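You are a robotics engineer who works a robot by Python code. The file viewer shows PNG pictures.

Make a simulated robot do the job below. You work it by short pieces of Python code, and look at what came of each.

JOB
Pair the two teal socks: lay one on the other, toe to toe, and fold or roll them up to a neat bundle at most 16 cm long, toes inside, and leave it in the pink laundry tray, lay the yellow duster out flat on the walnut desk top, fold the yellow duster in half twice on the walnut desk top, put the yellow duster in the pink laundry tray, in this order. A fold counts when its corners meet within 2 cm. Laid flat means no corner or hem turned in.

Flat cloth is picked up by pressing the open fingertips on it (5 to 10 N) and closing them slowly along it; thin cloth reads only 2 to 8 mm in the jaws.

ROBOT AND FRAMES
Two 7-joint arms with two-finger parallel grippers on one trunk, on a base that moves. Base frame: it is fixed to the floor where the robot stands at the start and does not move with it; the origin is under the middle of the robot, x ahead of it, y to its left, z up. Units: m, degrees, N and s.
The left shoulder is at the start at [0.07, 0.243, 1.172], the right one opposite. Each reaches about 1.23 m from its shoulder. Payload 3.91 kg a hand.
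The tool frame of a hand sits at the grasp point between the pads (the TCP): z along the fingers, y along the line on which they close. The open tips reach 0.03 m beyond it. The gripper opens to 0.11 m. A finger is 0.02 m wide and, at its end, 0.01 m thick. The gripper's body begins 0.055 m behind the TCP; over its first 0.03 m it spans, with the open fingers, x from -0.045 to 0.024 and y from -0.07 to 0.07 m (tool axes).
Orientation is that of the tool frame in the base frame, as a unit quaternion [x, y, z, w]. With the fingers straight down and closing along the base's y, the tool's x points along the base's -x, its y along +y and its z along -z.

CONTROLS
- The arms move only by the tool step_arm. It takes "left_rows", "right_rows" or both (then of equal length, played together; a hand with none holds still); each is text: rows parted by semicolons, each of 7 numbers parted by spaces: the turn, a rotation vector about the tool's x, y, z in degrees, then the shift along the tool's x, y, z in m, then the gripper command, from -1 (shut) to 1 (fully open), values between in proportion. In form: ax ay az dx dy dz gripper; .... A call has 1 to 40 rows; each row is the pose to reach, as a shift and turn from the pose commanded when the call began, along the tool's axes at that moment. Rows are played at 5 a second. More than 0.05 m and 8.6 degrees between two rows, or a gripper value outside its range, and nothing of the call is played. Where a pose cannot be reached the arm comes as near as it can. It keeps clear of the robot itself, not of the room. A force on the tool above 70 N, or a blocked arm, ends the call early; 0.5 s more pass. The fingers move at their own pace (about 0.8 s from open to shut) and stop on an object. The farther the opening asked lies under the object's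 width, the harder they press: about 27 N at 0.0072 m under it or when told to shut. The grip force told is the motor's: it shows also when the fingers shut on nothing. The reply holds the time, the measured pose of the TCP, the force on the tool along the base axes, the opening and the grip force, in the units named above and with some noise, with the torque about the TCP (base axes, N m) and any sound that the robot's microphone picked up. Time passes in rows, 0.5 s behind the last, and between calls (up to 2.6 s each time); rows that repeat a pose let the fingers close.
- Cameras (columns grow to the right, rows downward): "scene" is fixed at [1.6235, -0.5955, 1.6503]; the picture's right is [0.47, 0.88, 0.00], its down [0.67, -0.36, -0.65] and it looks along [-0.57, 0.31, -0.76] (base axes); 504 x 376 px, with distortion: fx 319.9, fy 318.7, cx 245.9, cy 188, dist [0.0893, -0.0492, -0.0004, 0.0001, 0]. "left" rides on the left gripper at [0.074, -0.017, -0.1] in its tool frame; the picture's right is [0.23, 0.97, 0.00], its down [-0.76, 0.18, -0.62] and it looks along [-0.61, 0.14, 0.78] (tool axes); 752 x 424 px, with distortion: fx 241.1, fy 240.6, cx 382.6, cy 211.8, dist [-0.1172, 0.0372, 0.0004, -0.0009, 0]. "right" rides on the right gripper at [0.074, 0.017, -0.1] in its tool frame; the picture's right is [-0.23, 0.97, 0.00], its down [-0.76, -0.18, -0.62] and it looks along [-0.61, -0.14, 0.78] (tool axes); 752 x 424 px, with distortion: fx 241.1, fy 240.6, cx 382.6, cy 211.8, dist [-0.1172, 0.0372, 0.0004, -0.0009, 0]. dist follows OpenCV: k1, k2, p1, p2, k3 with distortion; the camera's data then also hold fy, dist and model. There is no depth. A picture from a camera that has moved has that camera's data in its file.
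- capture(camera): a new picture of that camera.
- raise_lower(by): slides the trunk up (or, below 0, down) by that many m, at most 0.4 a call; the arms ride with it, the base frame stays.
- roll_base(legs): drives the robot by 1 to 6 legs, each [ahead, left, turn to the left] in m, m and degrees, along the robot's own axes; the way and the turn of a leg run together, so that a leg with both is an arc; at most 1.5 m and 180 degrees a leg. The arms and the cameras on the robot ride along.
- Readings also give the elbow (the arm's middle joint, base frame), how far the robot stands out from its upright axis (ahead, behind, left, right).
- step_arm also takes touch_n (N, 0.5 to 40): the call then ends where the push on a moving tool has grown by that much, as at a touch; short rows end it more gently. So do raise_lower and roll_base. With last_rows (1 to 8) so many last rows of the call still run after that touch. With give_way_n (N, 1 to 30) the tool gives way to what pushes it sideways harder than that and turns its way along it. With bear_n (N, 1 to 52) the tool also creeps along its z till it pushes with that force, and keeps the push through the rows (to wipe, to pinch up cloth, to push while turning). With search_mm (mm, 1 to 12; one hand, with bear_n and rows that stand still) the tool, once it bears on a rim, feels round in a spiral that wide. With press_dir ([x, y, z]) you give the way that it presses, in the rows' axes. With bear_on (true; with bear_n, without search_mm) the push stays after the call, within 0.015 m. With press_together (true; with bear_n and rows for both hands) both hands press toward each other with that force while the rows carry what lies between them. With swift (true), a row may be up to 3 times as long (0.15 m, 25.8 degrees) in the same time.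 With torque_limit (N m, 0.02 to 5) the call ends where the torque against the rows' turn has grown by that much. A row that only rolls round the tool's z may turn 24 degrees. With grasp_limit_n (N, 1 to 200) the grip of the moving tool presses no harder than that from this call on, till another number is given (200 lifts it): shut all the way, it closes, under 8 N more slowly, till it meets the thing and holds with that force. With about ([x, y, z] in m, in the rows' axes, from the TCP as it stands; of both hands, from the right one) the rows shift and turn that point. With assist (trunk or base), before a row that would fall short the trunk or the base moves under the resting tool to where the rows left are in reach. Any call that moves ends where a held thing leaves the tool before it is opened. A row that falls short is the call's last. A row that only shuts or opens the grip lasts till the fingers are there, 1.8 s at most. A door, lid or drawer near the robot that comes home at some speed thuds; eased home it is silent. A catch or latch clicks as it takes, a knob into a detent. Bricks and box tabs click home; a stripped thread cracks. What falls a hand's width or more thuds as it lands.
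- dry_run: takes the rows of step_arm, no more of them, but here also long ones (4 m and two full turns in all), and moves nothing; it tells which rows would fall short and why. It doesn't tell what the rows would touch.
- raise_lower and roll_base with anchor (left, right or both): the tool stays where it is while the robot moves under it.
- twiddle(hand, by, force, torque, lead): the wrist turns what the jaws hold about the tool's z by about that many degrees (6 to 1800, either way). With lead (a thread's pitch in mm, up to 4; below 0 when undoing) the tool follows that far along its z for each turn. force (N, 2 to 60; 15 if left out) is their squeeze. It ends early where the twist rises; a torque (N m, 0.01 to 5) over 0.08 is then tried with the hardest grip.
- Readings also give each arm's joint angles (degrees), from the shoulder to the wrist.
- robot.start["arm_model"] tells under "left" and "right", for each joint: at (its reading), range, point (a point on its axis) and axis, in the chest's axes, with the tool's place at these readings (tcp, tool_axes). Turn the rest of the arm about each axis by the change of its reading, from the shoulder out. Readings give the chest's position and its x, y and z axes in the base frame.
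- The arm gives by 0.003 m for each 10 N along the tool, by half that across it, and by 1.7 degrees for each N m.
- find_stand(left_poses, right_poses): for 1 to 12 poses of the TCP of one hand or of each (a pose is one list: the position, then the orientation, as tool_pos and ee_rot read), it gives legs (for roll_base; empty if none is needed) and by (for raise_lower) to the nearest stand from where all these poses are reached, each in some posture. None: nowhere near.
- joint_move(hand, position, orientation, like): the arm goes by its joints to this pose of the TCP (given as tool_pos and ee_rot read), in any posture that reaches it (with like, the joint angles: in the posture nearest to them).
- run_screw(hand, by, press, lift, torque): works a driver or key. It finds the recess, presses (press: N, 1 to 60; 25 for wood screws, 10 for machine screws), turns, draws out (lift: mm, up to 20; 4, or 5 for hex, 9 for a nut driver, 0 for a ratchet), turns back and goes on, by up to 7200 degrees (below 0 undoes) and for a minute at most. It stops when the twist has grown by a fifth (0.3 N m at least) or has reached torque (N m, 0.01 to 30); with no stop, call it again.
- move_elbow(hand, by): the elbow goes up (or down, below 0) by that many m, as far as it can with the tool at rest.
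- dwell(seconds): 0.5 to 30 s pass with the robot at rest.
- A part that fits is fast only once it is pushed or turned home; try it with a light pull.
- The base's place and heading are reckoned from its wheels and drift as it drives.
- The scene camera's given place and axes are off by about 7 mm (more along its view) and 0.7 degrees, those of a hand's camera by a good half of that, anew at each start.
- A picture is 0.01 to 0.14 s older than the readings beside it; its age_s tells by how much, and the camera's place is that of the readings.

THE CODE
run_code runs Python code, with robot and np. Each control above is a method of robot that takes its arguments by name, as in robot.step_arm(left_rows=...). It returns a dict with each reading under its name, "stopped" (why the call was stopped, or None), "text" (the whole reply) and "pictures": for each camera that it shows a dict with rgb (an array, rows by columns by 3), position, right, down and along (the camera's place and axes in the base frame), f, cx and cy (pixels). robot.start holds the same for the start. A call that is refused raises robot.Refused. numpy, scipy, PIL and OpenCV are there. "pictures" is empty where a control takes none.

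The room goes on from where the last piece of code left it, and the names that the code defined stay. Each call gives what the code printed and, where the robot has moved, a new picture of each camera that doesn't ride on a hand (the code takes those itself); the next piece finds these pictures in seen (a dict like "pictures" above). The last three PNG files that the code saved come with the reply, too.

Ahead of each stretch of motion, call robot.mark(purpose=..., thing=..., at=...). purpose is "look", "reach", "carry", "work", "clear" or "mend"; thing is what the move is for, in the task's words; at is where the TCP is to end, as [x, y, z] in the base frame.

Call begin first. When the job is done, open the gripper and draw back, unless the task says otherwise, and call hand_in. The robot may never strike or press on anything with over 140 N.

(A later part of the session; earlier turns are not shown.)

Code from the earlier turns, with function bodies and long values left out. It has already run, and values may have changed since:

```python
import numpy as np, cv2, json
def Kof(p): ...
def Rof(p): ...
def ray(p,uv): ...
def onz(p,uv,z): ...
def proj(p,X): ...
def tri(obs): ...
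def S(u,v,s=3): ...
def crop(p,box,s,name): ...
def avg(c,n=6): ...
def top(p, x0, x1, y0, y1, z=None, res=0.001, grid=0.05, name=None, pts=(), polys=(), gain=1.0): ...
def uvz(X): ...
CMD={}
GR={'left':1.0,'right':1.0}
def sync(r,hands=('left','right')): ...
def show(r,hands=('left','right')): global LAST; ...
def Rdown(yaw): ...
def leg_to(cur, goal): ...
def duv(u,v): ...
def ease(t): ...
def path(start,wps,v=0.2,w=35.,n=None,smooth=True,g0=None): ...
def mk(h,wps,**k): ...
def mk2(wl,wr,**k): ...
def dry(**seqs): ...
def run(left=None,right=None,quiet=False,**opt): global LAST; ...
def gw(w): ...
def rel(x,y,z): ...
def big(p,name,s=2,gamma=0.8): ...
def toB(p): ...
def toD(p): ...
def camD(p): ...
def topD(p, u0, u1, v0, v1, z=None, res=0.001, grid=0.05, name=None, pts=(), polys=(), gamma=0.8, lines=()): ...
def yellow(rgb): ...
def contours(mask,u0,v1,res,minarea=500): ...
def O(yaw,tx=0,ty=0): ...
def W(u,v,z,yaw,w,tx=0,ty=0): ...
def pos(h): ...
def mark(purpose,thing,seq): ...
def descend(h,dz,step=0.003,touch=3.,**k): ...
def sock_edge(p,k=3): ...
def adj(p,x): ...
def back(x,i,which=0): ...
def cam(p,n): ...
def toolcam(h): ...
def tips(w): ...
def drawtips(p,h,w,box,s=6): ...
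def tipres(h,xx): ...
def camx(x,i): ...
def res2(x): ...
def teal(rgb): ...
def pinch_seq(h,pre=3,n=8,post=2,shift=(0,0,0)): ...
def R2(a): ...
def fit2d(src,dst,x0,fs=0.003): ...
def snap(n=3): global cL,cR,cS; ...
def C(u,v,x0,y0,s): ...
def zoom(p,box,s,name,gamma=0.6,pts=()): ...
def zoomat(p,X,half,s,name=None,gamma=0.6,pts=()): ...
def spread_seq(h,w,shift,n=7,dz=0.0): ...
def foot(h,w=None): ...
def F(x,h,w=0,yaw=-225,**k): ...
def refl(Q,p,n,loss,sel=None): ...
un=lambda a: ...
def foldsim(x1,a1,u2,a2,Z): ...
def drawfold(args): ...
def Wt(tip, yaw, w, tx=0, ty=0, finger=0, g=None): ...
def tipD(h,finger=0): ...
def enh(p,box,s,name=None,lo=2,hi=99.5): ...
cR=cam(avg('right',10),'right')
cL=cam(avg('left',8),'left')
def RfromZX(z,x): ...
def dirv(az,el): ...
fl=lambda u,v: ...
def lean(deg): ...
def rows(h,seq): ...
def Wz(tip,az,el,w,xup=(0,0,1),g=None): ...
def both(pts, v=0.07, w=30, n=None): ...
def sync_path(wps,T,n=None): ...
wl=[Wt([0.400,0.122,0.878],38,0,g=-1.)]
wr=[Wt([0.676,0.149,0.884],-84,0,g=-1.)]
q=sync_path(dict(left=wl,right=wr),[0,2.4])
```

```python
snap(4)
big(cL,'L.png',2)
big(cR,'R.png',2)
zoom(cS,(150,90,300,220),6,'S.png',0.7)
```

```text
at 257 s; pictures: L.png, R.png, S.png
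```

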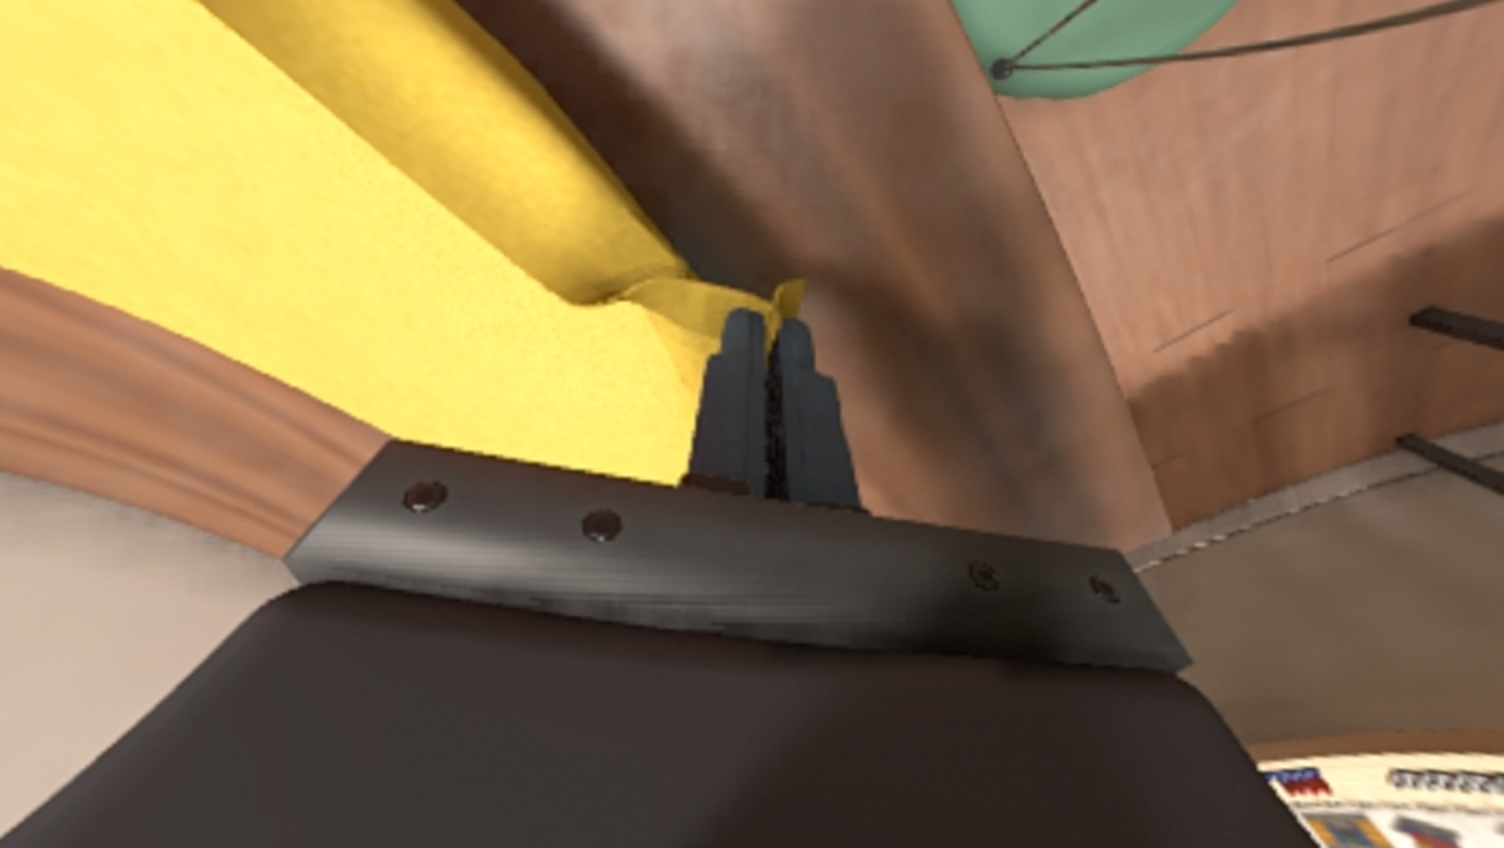

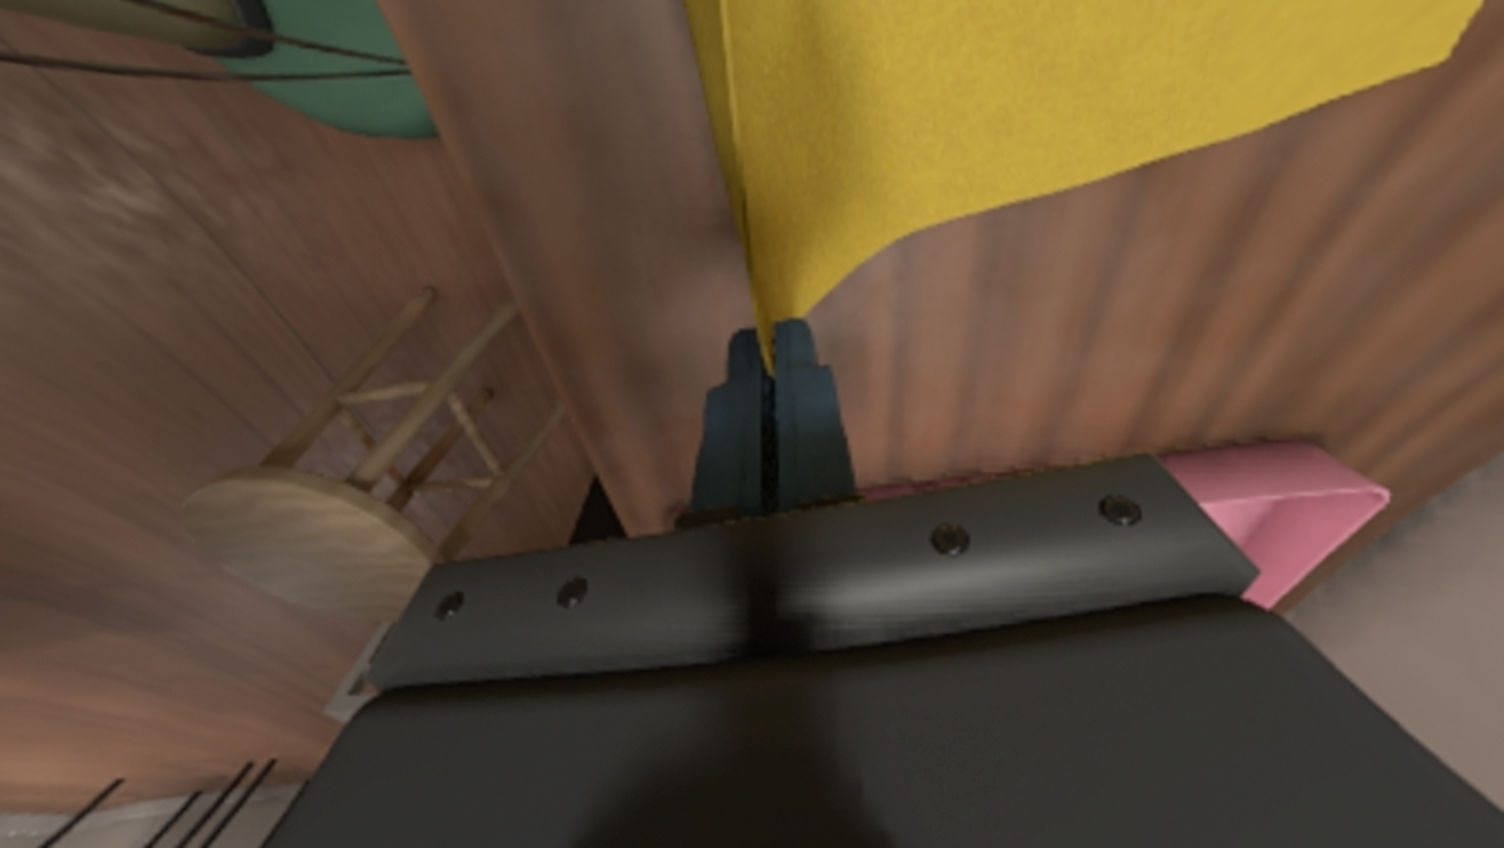

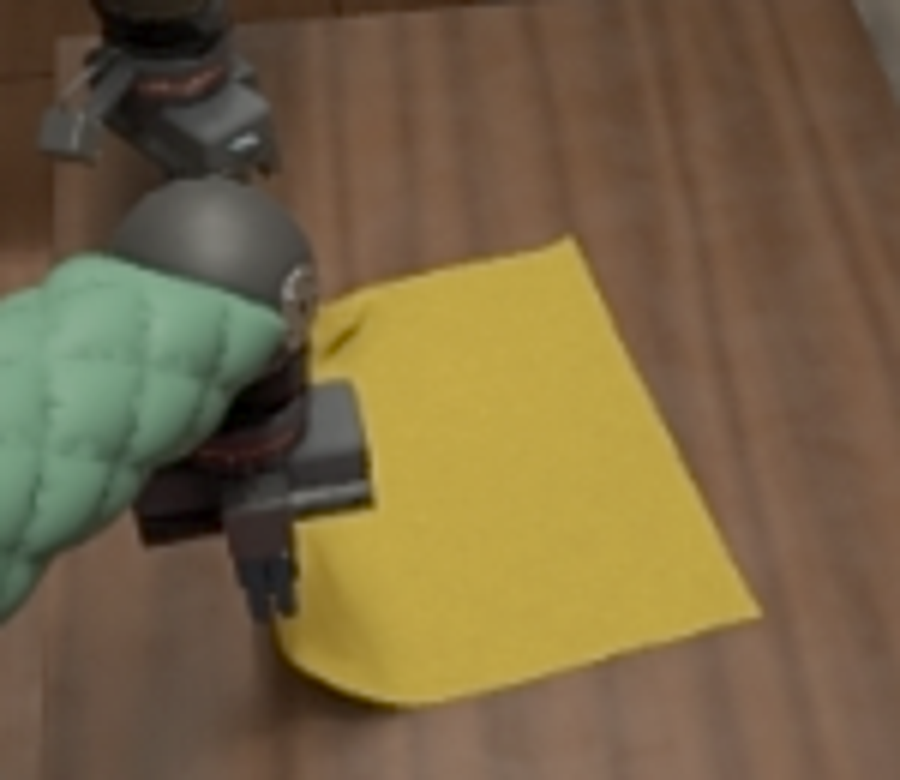

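```python
wl=[Wt([0.406,0.075,0.825],15,0,g=-1.),Wt([0.408,0.046,0.797],4,0,g=-1.)]; wr=[Wt([0.680,0.108,0.830],-82,0,g=-1.),Wt([0.683,0.084,0.800],-81,0,g=-1.)]
q=sync_path(dict(left=wl,right=wr),[0,1.2,2.0])
dry(**q)
robot.mark(purpose='carry',thing='yellow duster',at=list(q['right'][-1][0]))
r=run(**q)
```

```text
DRY every row is in reach
t 260.2 stopped: None | base [0.4954, -0.8486, 71.3]
  left [0.7066, -0.431, 0.8294] F [-0.6, -0.1, 0.5] w 0.0023 g 26.6 q [91.8, 20.0, -112.2, 129.2, 77.1, -72.2, 114.6] elb [0.3139, -0.1632, 1.1845]
  right [0.9806, -0.4845, 0.8284] F [-0.4, -0.1, 0.3] w 0.0021 g 27.0 q [99.5, 72.6, -122.9, 136.0, -105.6, 71.4, -33.2] elb [1.2919, -0.8404, 1.1923]
   ["left joints allow a turn about the tool's z of: [290.0, -60.0]", "right joints allow a turn about the tool's z of: [200.0, -140.0]"]
at 260 s; pictures: scene
```

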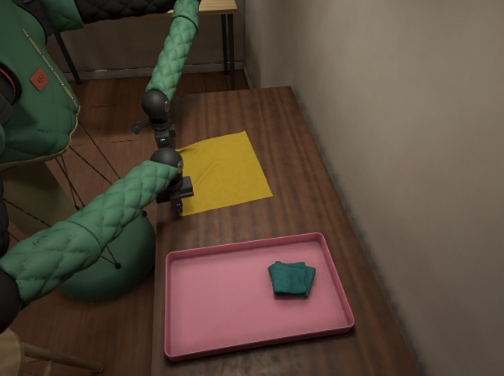

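```python
snap(4)
big(cL,'L.png',2)
big(cR,'R.png',2)
zoom(cS,(140,90,300,230),6,'S.png',0.7)
print(tipD('left'),tipD('right'))
```

```text
[0.40777719 0.04477983 0.7994006 ] [0.68399373 0.08424869 0.7984012 ]
at 260 s; pictures: L.png, R.png, S.png
```

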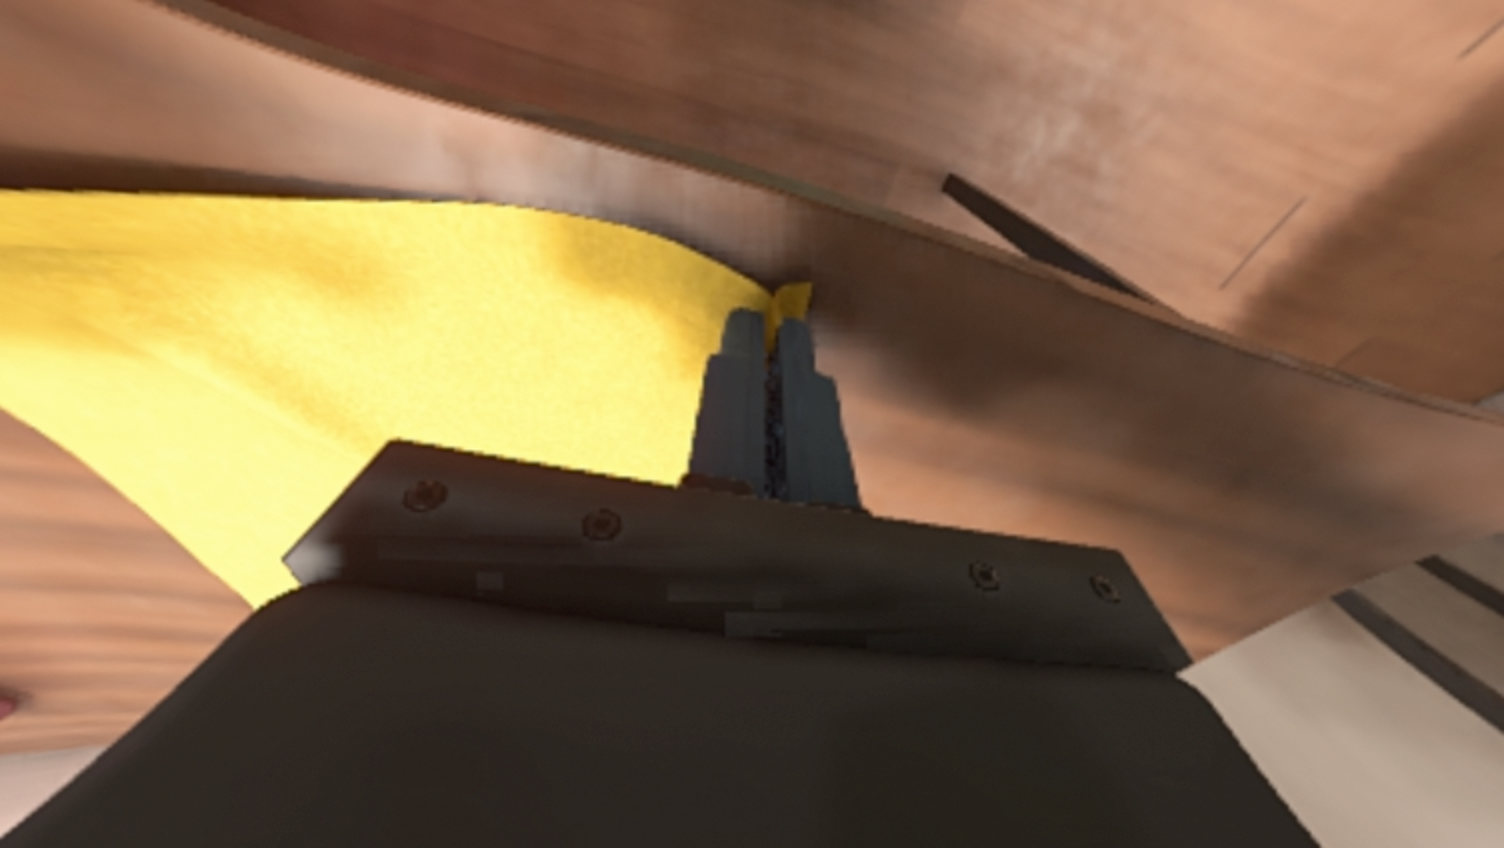

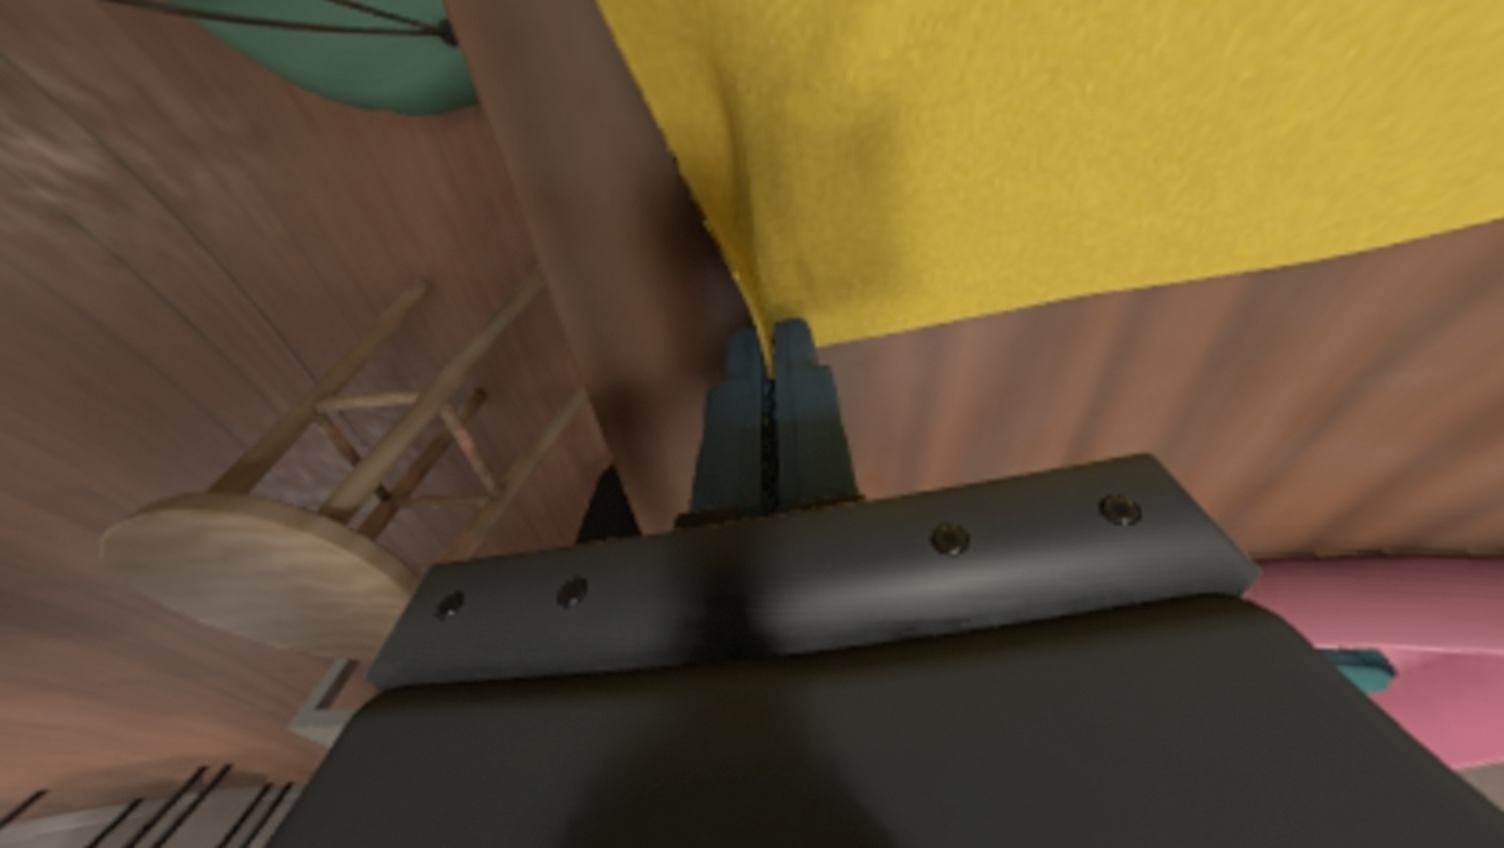

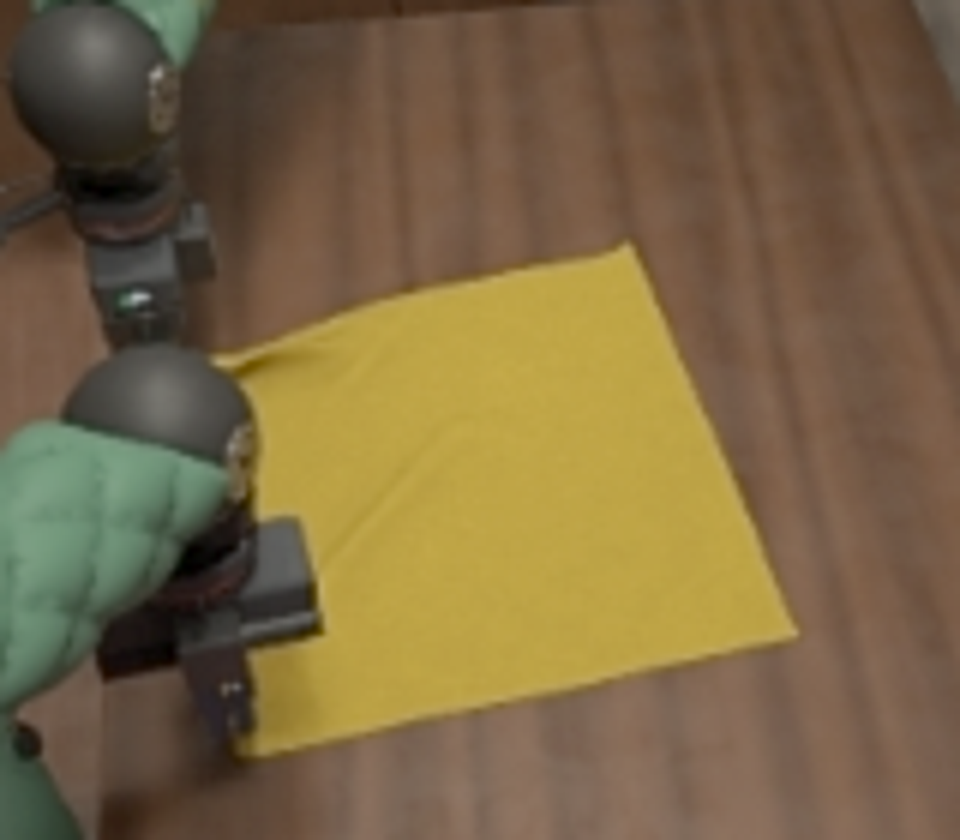

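```python
e1=np.array([np.cos(np.radians(8)),np.sin(np.radians(8)),0]); e2=np.array([-e1[1],e1[0],0]); ez=np.array([0,0,1.])
tl=np.array([0.408,0.046,0.797]); tr=np.array([0.683,0.084,0.800])
wl=[Wt(tl-0.022*e1+0.002*ez,4,0.06),Wt(tl-0.03*e1+0.03*ez,4,0.07),Wt(tl-0.035*e1+0.13*ez+0.02*e2,4,0.06)]
wr=[Wt(tr-0.014*e2,-81,0.04),Wt(tr-0.022*e2+0.03*ez,-81,0.055),Wt(tr-0.01*e2+0.13*ez,-81,0.06)]
q=sync_path(dict(left=wl,right=wr),[0,0.9,1.4,2.4])
dry(**q)
robot.mark(purpose='clear',thing='yellow duster',at=list(q['right'][-1][0]))
r=run(**q)
```

```text
DRY every row is in reach
t 263.5 stopped: None | base [0.4954, -0.8486, 71.3]
  left [0.6768, -0.405, 0.9582] F [-0.5, -0.8, 0.5] w 0.0605 g 0.1 q [101.4, 26.7, -104.2, 133.3, 91.2, -76.5, 108.9] elb [0.2484, -0.1706, 1.2678]
  right [0.9798, -0.4933, 0.9606] F [0.2, -0.1, 0.1] w 0.0598 g 0.0 q [111.2, 77.0, -116.2, 140.3, -91.3, 82.7, -36.5] elb [1.2896, -0.8821, 1.2196]
   ["left joints allow a turn about the tool's z of: [280.0, -60.0]", "right joints allow a turn about the tool's z of: [200.0, -130.0]"]
at 264 s; pictures: scene
```

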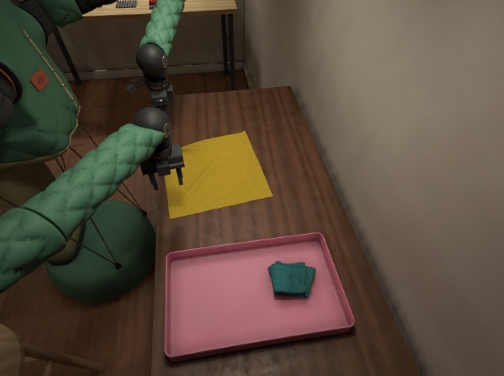

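```python
snap(4)
big(cL,'L.png',2)
big(cR,'R.png',2)
zoom(cS,(140,90,300,230),6,'S.png',0.7)
print(tipD('left'),tipD('right'))
```

```text
[0.37107411 0.05963307 0.92820024] [0.68612914 0.07567302 0.9306012 ]
at 264 s; pictures: L.png, R.png, S.png
```

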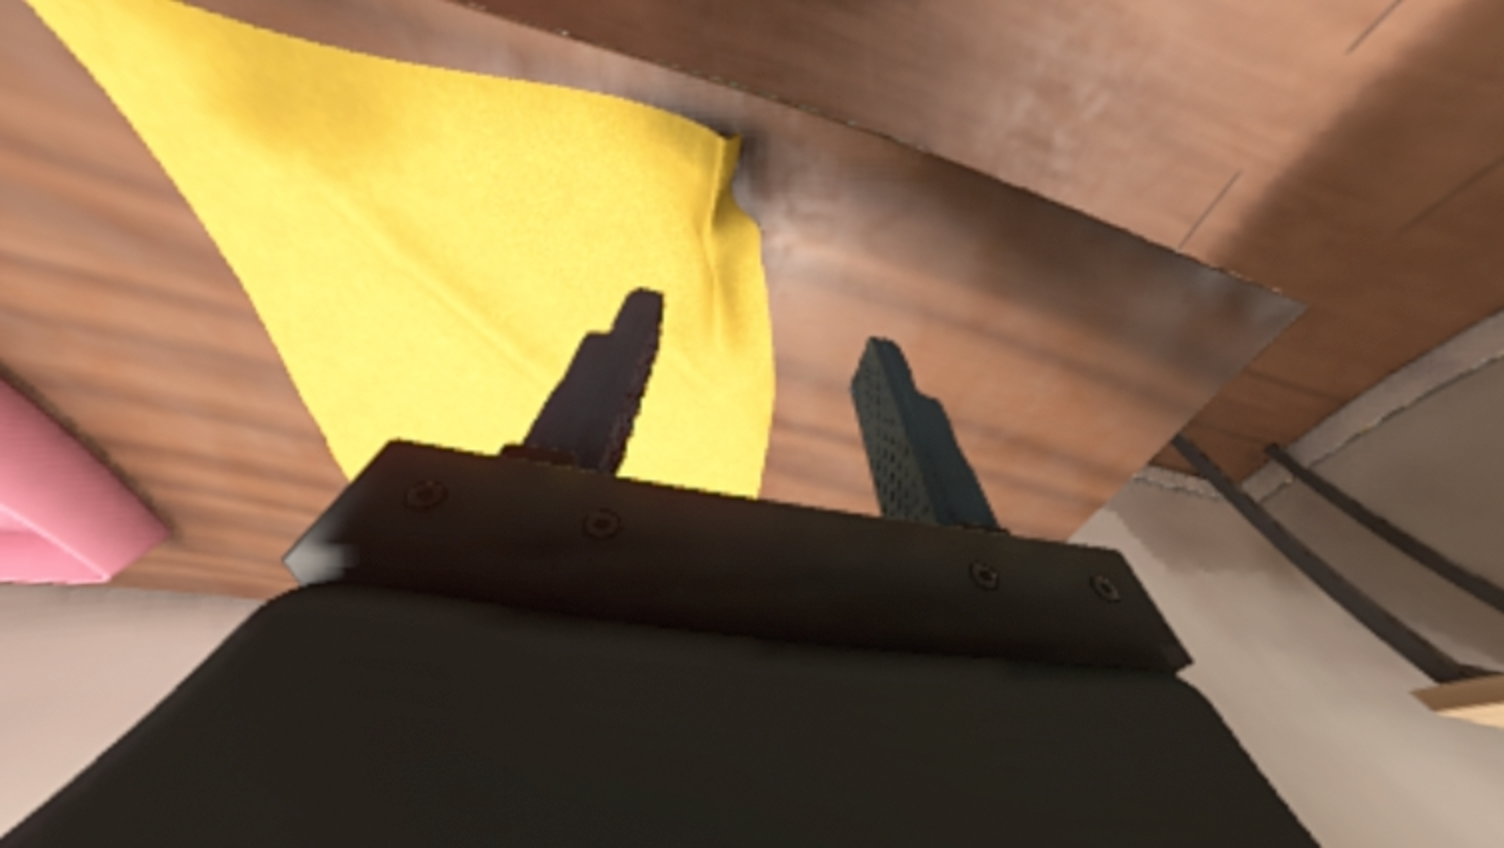

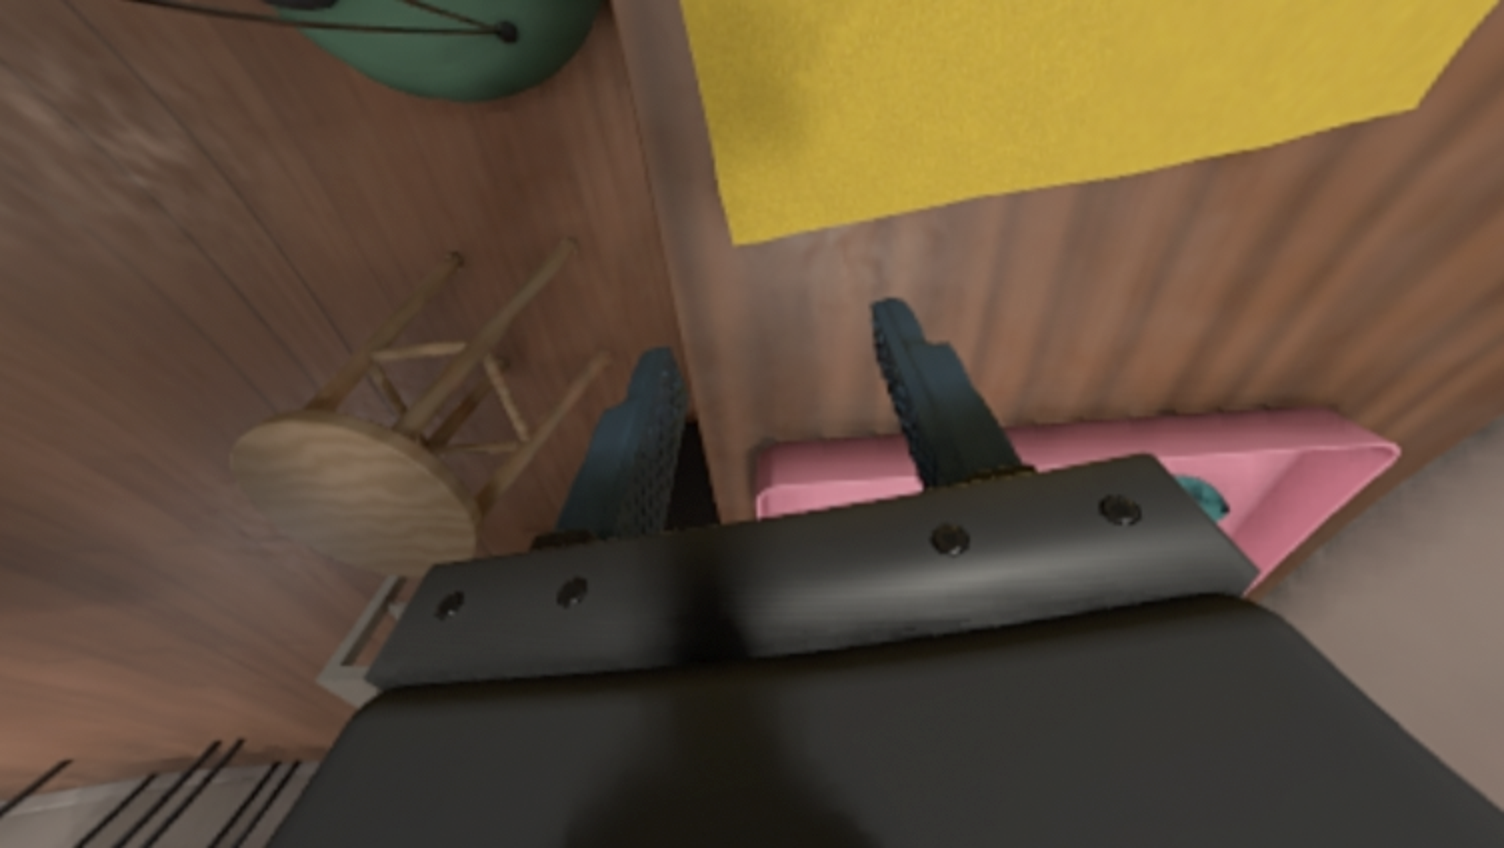

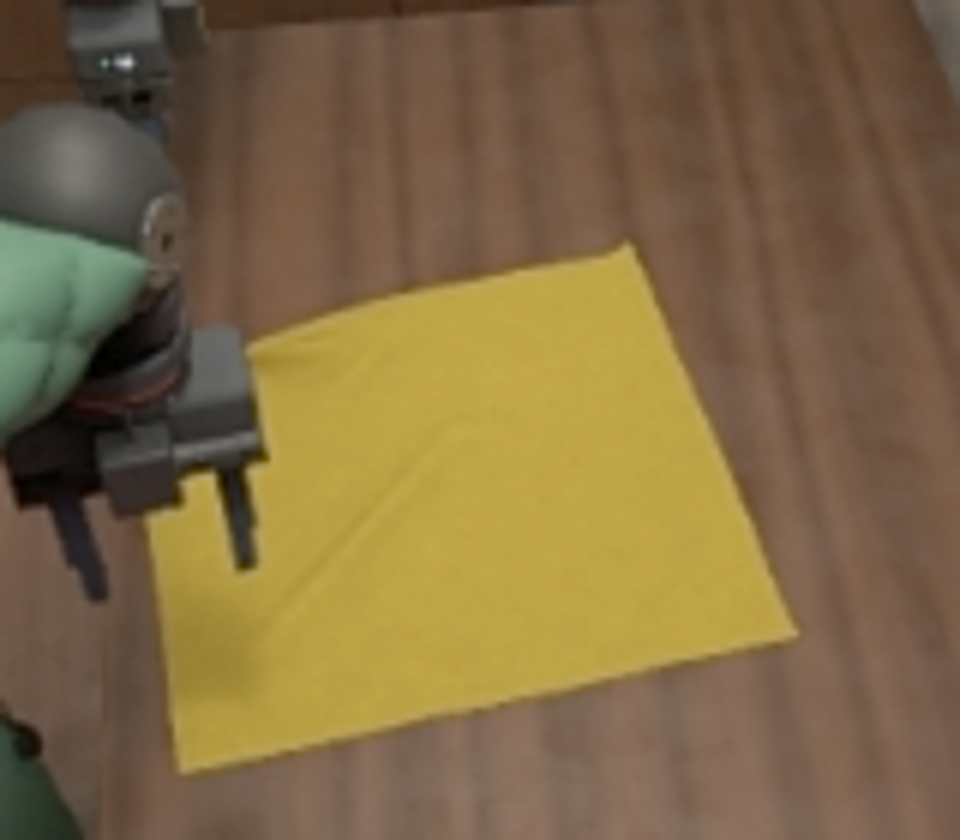

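```python
snap(8)
zoom(cL,(310,40,420,190),7,'L.png',1.6)
topD(cL,0.26,0.50,-0.02,0.22,res=0.0003,name='T.png',gamma=1.6,grid=0.02)
topD(cS,0.22,0.75,-0.02,0.46,res=0.0006,name='S.png',gamma=1.0)
print(cL['position'])
```

```text
[ 0.39211012 -0.00935871  1.05769726]
at 264 s; pictures: L.png, T.png, S.png
```

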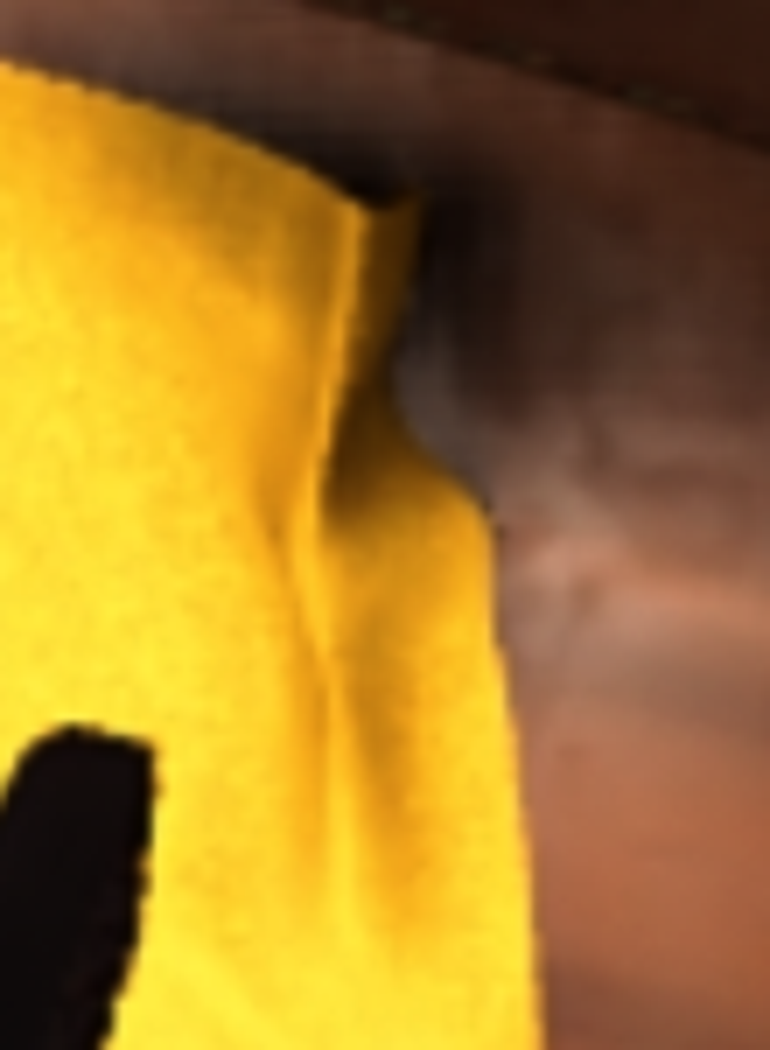

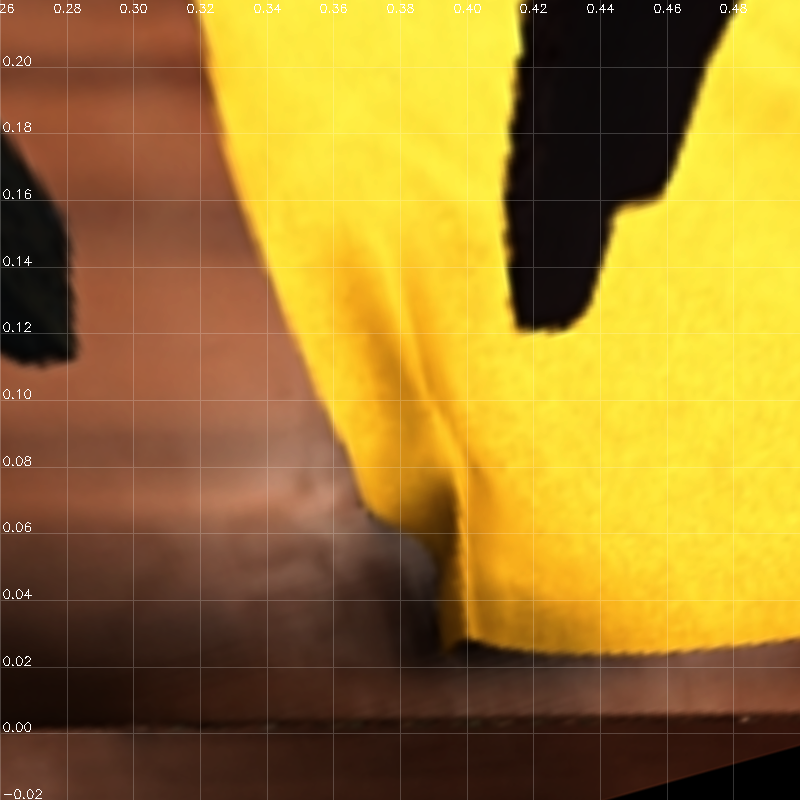

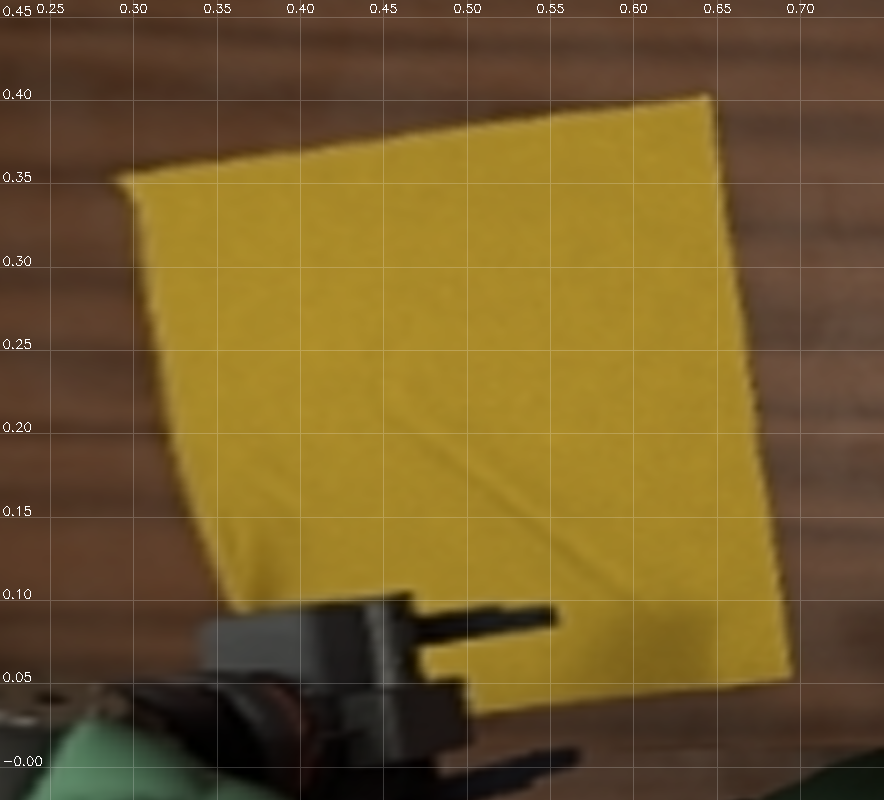

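```python
t0=np.array([0.399,0.086,0.789])
s=mk('left',[Wt(t0+0.04*ez,8,0.04),Wt(t0,8,0.04)],v=0.09)
mark('reach','yellow duster',s)
r=run(left=s)
snap(4)
topD(cL,0.30,0.48,0.0,0.18,res=0.00025,name='T.png',gamma=1.4,grid=0.02,polys=foot('left'))
big(cL,'L.png',2)
print(tipD('left'))
```

```text
t 266.2 stopped: None | base [0.4954, -0.8486, 71.3]
  left [0.7103, -0.3894, 0.819] F [0.1, -0.8, -0.3] w 0.0398 g 0.1 q [91.2, 22.0, -112.4, 125.8, 77.3, -71.8, 113.5] elb [0.2952, -0.1594, 1.1771]
   ["left joints allow a turn about the tool's z of: [280.0, -60.0]"]
[0.39757564 0.08545043 0.78900012]
at 266 s; pictures: scene, T.png, L.png
```

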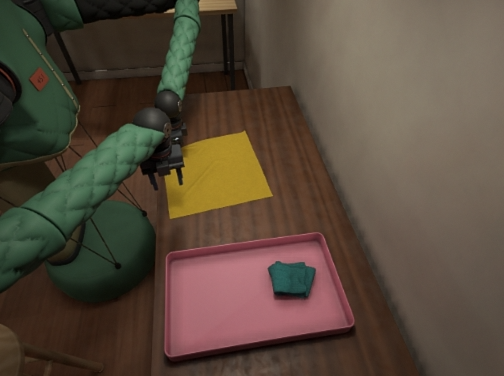

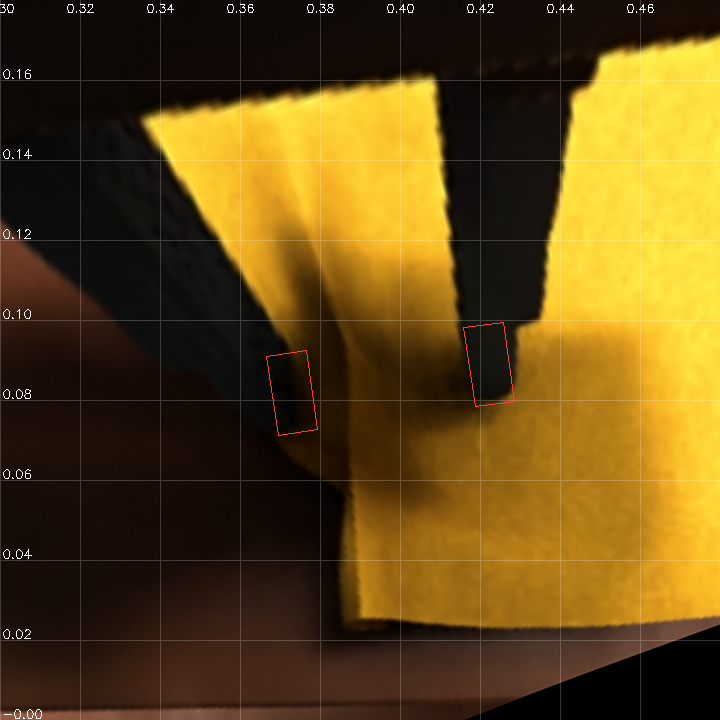

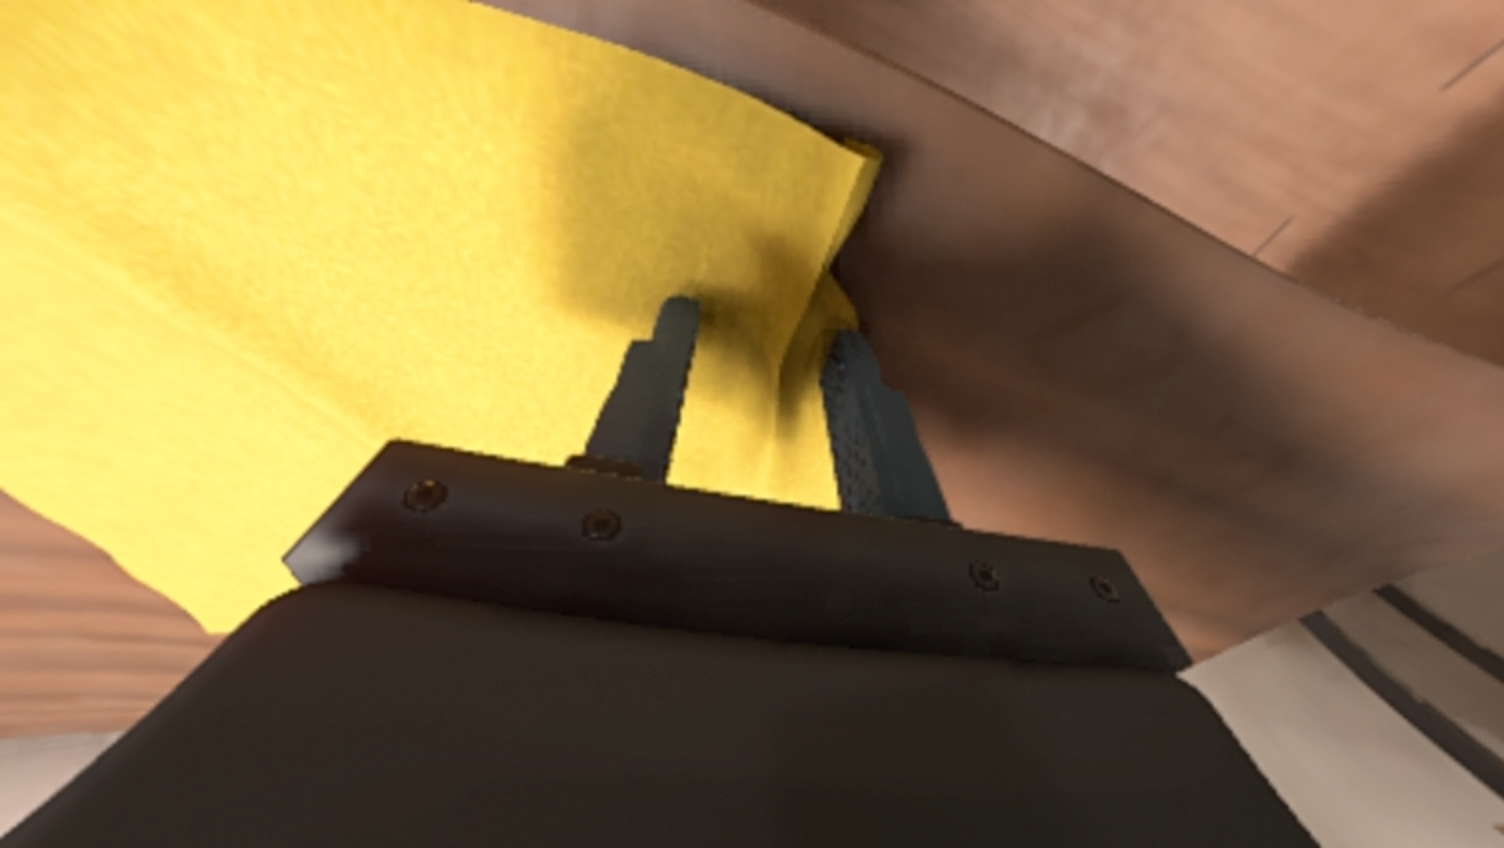

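```python
p,R=CMD['left']; s=[(p,R,GR['left'])]*3+spread_seq('left',0.072,(-0.016*e1)[:2],n=8)
s+= [s[-1]]
mark('work','yellow duster',s)
r=run(left=s,bear_n=6)
snap(4)
topD(cL,0.30,0.48,-0.02,0.16,res=0.00025,name='T.png',gamma=1.0,grid=0.02,polys=foot('left'))
big(cL,'L.png',2)
print(tipD('left'))
```

```text
t 268.8 stopped: None | base [0.4954, -0.8486, 71.3]
  left [0.6956, -0.3864, 0.8116] F [2.8, -1.1, 5.9] w 0.0721 g 0.0 q [90.8, 23.6, -113.0, 126.5, 76.1, -71.5, 112.8] elb [0.2794, -0.1612, 1.1725]
   ["left joints allow a turn about the tool's z of: [290.0, -60.0]"]
[0.3827371  0.08350734 0.78160006]
at 269 s; pictures: scene, T.png, L.png
```

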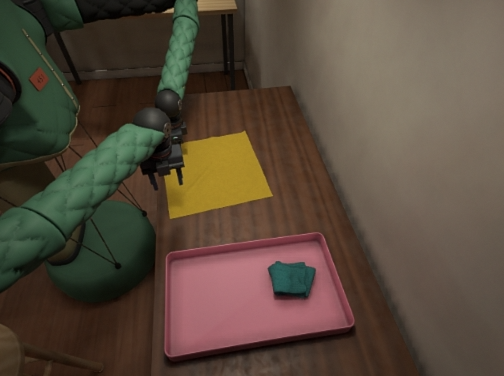

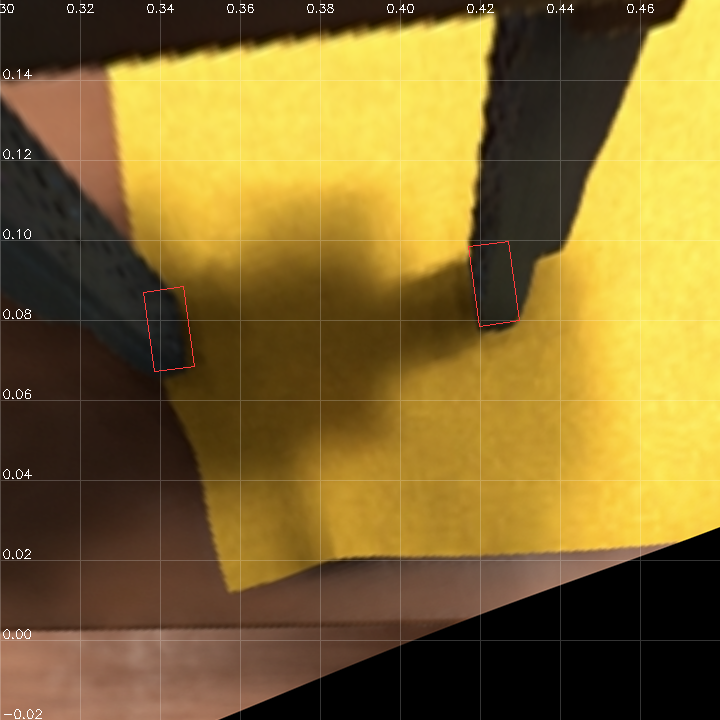

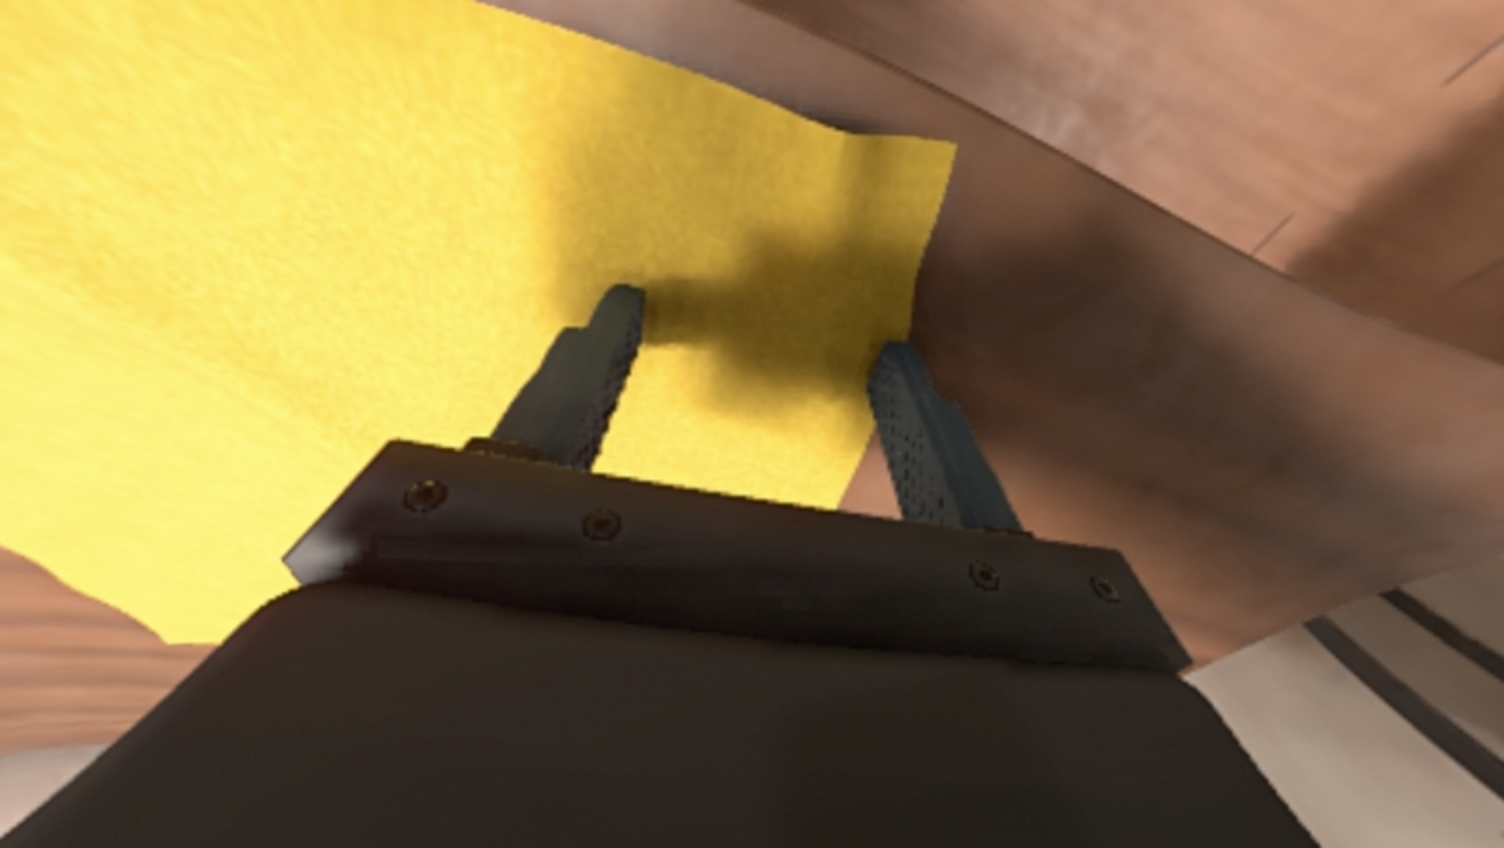

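```python
tl=tipD('left')
wl=[Wt(tl+0.03*ez,8,0.07),Wt([0.45,0.065,0.89],8,0.06),Wt([0.519,0.05,0.905],8,0.055)]
wr=[Wt([0.66,0.13,0.93],-97,0.06),Wt([0.56,0.27,0.925],-138,0.058),Wt([0.475,0.36,0.905],-172,0.055)]
q=sync_path(dict(left=wl,right=wr),[0,0.6,1.6,2.6])
dry(**q)
robot.mark(purpose='reach',thing='yellow duster',at=list(q['right'][-1][0]))
r=run(**q)
snap(6)
big(cL,'L.png',2); big(cR,'R.png',2)
zoom(cS,(140,90,300,230),6,'S.png',0.7)
```

```text
DRY every row is in reach
t 272.5 stopped: None | base [0.4954, -0.8486, 71.3]
  left [0.8112, -0.4638, 0.9349] F [-0.2, -0.3, 0.3] w 0.0552 g 0.0 q [96.9, 9.1, -101.9, 122.4, 89.9, -77.4, 120.3] elb [0.4147, -0.1773, 1.2383]
  right [0.8749, -0.1559, 0.9343] F [-0.2, 0.1, -1.0] w 0.0549 g 0.1 q [102.9, 37.4, -112.5, 102.9, -83.2, 73.3, 54.7] elb [1.1768, -0.5402, 1.2686]
   ["left joints allow a turn about the tool's z of: [290.0, -50.0]", "right joints allow a turn about the tool's z of: [120.0, -220.0]"]
at 273 s; pictures: scene, L.png, R.png, S.png
```

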